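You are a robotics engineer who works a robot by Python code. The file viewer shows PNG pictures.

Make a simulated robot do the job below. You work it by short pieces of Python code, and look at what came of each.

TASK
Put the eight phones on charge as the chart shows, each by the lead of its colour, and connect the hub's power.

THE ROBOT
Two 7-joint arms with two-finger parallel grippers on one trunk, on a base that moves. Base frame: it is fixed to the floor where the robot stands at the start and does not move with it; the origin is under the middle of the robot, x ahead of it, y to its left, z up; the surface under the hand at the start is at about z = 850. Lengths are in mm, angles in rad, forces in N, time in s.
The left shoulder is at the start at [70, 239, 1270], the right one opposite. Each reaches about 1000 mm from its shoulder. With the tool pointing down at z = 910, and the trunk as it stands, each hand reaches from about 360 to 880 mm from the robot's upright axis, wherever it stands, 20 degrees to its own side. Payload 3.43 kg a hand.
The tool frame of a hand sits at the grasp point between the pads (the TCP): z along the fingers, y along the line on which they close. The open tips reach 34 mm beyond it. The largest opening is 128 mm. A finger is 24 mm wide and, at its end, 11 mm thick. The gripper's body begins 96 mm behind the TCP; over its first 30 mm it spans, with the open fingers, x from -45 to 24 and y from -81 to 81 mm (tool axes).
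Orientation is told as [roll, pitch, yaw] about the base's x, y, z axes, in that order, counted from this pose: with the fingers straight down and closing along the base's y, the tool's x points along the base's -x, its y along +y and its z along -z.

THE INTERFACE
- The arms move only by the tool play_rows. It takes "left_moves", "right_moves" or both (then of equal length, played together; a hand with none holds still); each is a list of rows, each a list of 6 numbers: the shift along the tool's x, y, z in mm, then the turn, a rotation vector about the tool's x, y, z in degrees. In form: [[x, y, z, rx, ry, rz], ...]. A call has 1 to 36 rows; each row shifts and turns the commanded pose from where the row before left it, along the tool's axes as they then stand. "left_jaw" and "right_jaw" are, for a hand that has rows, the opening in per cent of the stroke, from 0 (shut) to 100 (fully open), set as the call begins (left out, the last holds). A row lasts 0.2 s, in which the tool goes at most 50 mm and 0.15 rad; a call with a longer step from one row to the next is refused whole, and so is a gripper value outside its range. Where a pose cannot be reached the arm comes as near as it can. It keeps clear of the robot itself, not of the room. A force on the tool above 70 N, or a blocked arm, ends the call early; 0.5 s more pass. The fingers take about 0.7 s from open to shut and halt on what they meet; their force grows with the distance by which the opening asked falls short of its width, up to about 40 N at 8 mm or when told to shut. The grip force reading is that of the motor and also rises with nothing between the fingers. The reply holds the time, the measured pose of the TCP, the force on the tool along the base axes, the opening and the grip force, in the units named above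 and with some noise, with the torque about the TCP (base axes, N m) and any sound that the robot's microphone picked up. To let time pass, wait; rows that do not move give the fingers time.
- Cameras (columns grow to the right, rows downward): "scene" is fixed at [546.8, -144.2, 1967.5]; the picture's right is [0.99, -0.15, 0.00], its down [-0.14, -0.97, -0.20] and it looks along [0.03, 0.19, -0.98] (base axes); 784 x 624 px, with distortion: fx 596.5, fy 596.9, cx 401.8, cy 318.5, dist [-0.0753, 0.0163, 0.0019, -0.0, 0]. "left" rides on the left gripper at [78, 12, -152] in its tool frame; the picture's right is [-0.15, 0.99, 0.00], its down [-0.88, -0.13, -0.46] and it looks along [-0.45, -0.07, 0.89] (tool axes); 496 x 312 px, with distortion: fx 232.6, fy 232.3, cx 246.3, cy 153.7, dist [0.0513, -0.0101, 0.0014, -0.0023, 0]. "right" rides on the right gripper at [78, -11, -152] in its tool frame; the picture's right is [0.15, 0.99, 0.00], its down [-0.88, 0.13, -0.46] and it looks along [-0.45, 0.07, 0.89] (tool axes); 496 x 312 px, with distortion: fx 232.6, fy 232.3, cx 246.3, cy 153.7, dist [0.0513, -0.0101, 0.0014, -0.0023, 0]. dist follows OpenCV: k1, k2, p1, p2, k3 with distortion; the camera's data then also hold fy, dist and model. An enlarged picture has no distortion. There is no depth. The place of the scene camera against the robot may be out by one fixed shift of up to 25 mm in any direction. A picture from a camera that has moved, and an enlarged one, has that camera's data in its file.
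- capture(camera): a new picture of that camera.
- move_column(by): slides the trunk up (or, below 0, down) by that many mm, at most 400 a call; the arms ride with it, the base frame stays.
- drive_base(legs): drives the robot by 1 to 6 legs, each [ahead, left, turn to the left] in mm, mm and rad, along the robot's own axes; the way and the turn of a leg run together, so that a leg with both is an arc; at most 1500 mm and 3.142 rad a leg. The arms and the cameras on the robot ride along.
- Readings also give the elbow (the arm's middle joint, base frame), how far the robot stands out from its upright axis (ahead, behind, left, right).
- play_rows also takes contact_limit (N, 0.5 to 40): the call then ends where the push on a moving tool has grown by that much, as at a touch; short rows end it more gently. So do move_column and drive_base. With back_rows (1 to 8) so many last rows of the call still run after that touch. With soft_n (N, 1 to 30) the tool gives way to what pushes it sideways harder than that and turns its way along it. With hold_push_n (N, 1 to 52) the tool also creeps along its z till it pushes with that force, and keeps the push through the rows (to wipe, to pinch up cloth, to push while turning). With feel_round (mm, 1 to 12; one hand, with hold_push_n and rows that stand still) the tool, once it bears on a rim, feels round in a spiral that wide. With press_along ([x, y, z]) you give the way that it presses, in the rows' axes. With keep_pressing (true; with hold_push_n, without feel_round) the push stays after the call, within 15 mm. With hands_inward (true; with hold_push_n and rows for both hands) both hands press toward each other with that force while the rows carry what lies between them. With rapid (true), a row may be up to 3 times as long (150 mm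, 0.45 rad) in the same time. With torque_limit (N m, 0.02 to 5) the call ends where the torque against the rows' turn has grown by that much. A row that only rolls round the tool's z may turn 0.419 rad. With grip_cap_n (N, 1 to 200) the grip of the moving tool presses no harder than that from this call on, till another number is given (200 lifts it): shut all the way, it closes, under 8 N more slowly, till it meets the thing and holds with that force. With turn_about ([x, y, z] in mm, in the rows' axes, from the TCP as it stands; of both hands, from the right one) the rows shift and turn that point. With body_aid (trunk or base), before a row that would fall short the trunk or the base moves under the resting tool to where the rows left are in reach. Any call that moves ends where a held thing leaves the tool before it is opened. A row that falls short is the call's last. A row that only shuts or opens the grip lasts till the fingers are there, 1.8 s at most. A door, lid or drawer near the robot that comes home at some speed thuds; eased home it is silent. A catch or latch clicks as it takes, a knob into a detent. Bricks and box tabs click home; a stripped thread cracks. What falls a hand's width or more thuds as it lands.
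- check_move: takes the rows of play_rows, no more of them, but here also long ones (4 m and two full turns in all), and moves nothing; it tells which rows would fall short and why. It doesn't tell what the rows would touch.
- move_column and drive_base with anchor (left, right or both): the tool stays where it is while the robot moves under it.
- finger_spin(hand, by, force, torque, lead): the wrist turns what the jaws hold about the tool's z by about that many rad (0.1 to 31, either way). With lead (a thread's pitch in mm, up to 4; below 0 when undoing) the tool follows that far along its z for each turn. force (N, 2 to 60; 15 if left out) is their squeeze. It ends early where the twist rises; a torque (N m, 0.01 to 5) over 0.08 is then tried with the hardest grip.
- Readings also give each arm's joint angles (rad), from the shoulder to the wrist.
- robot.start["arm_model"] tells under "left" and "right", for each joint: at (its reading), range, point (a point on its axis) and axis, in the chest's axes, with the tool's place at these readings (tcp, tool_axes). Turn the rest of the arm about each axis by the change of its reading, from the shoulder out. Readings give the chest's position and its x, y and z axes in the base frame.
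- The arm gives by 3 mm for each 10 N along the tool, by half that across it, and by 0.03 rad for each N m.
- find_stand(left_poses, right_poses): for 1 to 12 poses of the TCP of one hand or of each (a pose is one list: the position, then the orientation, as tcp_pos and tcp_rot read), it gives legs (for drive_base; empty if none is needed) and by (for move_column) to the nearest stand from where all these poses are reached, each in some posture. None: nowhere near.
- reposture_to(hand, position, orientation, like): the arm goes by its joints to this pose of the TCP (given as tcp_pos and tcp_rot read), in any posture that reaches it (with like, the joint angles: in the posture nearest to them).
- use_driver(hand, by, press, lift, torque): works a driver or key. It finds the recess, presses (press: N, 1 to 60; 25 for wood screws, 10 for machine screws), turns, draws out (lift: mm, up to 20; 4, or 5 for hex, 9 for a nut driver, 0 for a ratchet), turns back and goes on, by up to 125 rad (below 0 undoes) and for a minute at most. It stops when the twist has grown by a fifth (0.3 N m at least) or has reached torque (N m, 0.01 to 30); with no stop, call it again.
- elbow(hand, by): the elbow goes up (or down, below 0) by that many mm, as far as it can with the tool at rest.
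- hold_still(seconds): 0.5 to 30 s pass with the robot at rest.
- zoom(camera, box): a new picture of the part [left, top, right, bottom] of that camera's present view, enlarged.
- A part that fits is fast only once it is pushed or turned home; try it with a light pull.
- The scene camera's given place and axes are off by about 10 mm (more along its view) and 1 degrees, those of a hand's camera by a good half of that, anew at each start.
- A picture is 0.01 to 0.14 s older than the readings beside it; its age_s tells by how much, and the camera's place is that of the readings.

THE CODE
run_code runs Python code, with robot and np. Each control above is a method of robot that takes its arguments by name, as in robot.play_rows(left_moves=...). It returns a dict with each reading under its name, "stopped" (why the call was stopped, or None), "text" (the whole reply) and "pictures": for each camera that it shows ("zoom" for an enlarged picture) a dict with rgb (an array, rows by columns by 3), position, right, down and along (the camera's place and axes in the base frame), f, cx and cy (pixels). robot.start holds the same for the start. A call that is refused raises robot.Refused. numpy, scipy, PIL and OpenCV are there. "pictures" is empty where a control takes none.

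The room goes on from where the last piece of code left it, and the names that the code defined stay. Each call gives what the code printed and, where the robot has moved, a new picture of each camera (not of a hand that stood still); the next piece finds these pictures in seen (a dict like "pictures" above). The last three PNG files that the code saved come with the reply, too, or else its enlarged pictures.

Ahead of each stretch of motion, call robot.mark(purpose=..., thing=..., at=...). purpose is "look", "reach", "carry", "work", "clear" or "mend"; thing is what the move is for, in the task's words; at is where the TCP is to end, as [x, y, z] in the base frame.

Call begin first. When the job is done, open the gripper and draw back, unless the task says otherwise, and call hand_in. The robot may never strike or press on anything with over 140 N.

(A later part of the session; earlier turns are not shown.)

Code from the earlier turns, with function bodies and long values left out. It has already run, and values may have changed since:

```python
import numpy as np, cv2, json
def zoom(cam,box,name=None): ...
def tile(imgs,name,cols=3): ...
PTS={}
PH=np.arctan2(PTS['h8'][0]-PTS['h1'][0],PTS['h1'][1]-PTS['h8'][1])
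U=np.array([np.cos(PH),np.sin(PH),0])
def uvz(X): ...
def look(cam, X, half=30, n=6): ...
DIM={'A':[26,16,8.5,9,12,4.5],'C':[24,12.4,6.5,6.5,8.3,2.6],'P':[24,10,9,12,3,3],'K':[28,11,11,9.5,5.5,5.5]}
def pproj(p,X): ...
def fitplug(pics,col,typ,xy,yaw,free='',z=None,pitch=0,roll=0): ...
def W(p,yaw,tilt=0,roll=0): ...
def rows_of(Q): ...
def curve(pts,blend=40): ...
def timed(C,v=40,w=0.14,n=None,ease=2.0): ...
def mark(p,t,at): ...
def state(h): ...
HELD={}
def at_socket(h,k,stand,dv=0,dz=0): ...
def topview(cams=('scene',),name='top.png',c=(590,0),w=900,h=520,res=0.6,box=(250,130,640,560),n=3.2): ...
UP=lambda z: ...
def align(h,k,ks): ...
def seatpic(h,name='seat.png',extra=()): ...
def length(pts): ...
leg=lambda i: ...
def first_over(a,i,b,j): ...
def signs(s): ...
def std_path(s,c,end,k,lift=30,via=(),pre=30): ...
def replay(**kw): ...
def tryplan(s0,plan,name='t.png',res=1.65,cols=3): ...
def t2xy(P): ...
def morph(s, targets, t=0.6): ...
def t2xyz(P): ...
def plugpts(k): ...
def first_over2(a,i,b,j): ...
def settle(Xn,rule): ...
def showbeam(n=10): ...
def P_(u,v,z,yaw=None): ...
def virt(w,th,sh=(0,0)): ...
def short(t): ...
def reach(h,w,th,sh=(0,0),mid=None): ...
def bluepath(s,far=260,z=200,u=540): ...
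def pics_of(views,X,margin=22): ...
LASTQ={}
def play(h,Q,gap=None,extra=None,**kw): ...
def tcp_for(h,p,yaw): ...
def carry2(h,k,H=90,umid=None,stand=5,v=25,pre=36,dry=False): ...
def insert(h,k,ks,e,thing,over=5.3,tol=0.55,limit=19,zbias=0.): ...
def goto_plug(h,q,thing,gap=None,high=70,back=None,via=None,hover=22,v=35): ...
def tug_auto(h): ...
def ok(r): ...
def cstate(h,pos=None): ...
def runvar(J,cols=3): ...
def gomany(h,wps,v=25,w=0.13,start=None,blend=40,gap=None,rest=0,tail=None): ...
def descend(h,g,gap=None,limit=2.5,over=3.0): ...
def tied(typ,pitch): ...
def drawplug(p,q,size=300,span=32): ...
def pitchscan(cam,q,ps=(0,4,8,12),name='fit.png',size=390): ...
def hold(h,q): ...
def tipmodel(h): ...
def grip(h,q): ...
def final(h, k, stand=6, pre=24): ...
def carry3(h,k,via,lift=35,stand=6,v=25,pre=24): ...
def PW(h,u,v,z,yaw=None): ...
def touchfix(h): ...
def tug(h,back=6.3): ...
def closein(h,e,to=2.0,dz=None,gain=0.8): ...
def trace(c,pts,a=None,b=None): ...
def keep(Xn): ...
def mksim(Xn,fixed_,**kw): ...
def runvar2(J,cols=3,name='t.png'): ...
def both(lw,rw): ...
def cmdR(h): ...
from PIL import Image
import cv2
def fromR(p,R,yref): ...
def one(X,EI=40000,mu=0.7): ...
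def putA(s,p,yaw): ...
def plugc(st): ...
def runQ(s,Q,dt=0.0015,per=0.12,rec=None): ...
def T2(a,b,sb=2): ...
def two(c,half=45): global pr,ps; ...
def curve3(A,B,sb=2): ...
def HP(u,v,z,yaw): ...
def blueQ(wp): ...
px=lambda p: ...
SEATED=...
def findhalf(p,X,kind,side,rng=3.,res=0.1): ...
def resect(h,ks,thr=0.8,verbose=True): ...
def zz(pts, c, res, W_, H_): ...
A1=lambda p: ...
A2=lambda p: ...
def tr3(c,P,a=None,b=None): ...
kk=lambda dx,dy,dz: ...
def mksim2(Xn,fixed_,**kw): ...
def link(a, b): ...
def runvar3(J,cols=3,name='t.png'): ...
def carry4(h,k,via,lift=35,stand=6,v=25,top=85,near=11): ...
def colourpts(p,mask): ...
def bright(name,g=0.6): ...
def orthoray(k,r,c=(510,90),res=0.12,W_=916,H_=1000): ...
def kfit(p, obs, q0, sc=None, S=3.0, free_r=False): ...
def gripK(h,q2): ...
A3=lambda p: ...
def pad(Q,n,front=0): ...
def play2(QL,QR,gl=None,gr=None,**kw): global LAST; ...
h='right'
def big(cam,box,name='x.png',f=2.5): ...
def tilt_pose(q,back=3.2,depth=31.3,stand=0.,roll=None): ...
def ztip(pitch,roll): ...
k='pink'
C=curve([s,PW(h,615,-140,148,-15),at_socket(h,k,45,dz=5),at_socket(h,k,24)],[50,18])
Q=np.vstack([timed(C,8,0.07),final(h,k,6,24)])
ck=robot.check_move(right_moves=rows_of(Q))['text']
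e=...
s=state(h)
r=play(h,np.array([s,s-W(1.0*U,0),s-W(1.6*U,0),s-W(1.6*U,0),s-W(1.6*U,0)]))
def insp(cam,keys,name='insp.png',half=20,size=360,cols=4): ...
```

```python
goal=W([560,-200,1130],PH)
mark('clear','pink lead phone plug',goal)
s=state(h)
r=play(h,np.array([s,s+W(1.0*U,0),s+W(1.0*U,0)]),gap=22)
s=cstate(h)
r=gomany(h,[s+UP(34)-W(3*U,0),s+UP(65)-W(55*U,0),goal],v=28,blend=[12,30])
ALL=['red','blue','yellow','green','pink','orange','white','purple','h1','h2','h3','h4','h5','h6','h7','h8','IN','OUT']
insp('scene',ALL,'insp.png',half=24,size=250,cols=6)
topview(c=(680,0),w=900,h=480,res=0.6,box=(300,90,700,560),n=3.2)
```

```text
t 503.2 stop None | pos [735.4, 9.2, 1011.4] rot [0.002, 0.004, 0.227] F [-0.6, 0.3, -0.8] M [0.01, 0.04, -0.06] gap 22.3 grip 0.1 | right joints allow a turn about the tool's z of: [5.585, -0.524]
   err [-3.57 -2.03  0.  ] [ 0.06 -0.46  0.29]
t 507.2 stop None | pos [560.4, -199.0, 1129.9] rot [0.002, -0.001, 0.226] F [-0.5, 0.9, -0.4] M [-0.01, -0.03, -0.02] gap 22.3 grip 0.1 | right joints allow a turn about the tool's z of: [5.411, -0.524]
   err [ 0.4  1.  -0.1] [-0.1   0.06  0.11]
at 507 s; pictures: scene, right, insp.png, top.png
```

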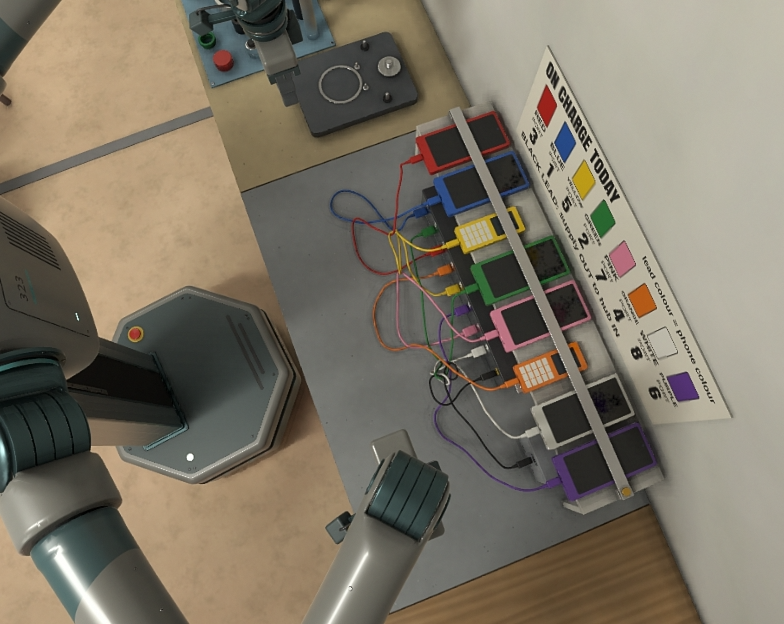

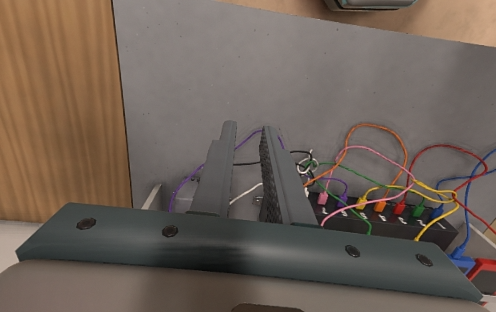

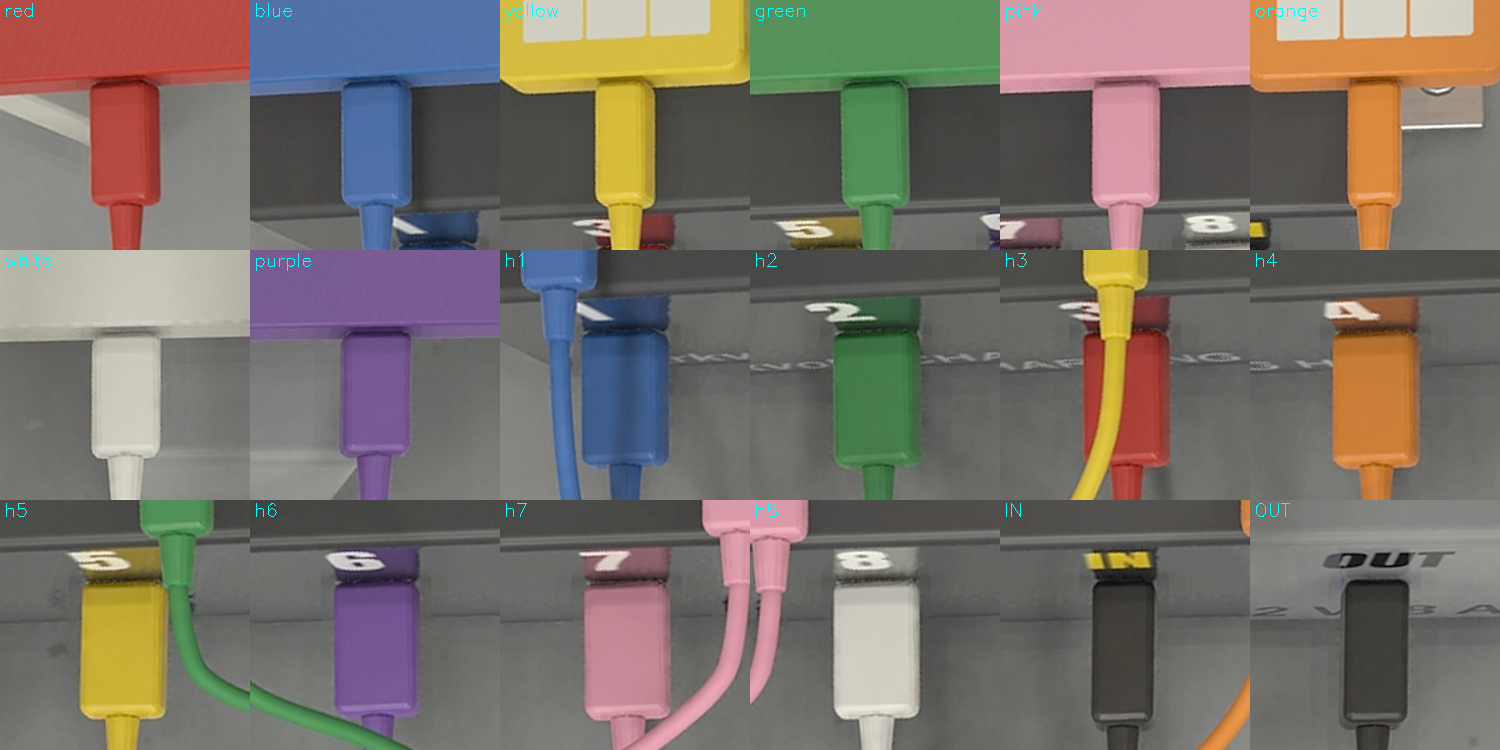

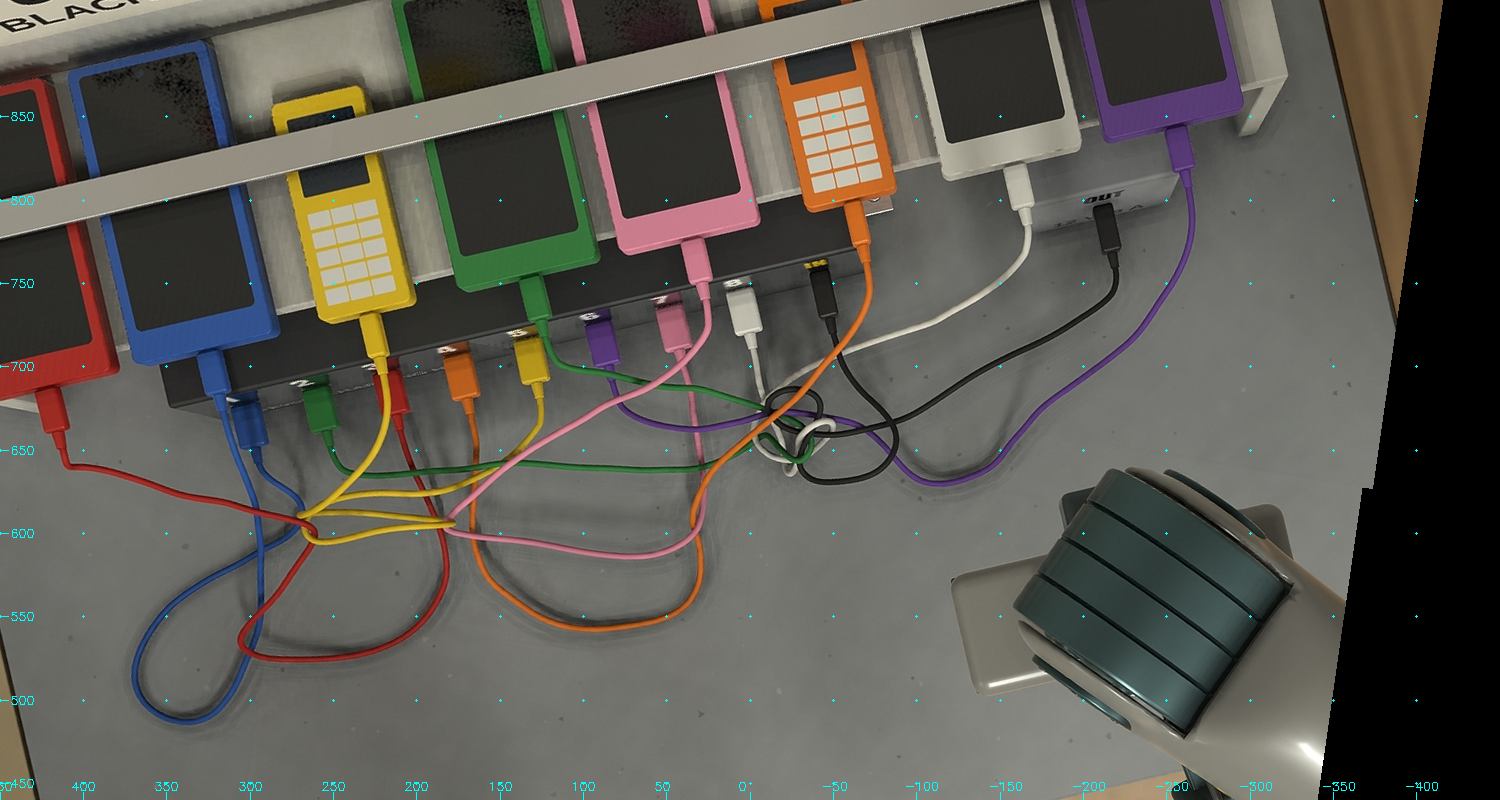

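```python
p=zoom('scene',[500,35,750,435]); im=np.rot90(p['rgb'],1)
Image.fromarray(cv2.resize(np.ascontiguousarray(im),None,fx=1.7,fy=1.7,interpolation=cv2.INTER_CUBIC)).save('chart.png')
for k in ['red','blue','yellow','green','pink','orange','white','purple']:
    typ='P' if k in('yellow','orange') else 'C'; X=PTS[k]-U*(DIM[typ][0]/2)
    f=fitplug([look('scene',X,half=24)],k,typ,X[:2],PH,z=X[2]); print(k,uvz(np.array([f['x'],f['y'],f['z']])-X).round(1),'yaw %.1f'%np.degrees(f['yaw']-PH))
for i,c in enumerate(['blue','green','red','orange','yellow','purple','pink','white']):
    X=PTS['h%d'%(i+1)]-U*(DIM['A'][0]/2)
    f=fitplug([look('scene',X,half=26)],c,'A',X[:2],PH,z=X[2]); print(i+1,c,uvz(np.array([f['x'],f['y'],f['z']])-X).round(1),'yaw %.1f'%np.degrees(f['yaw']-PH))
```

```text
red [0.1 0.  0. ] yaw 0.8
blue [ 0.1 -0.3  0. ] yaw -0.1
yellow [-0.2  0.1  0. ] yaw -0.2
green [0.2 0.2 0. ] yaw 1.5
pink [0.3 0.3 0. ] yaw -0.0
orange [0.1 0.3 0. ] yaw -0.2
white [-0.9 -0.1  0. ] yaw -0.1
purple [0.3 0.  0. ] yaw -0.9
1 blue [0.7 0.  0. ] yaw 0.3
2 green [-0.1 -0.6  0. ] yaw 1.6
3 red [ 0.1 -0.2  0. ] yaw 0.2
4 orange [ 0.3 -0.2  0. ] yaw 0.1
5 yellow [0.1 0.4 0. ] yaw -1.2
6 purple [ 0.3 -0.5  0. ] yaw 1.1
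7 pink [ 2.5 -0.3  0. ] yaw 0.6
8 white [-1.  -0.2  0. ] yaw 0.2
at 507 s; pictures: chart.png
```

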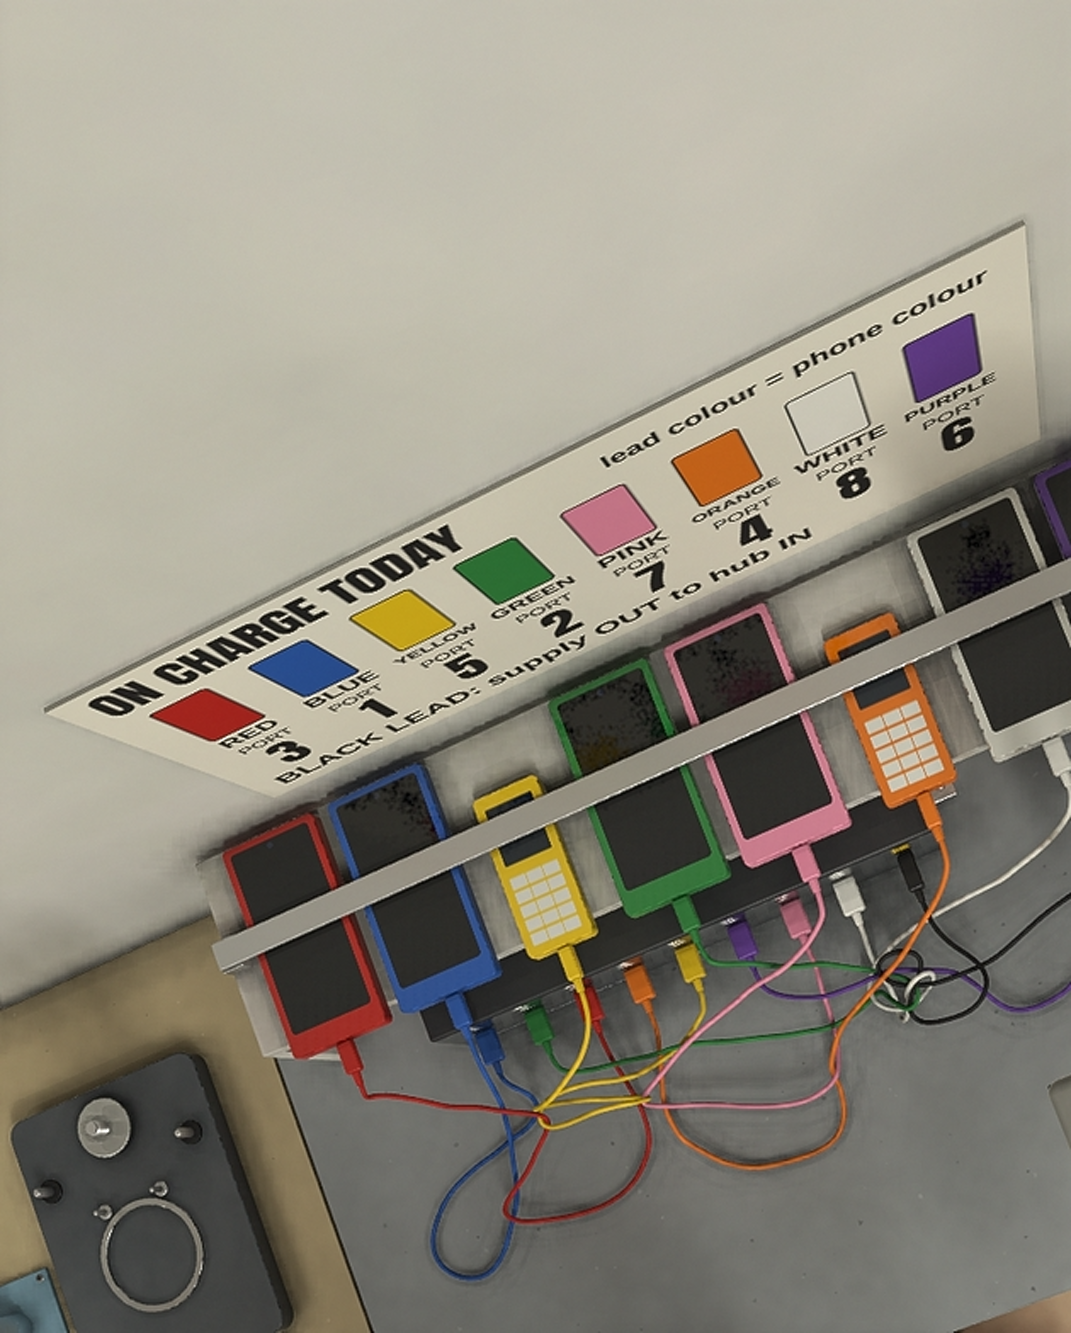

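Request:
hand_in()

```text
Handed in.
```

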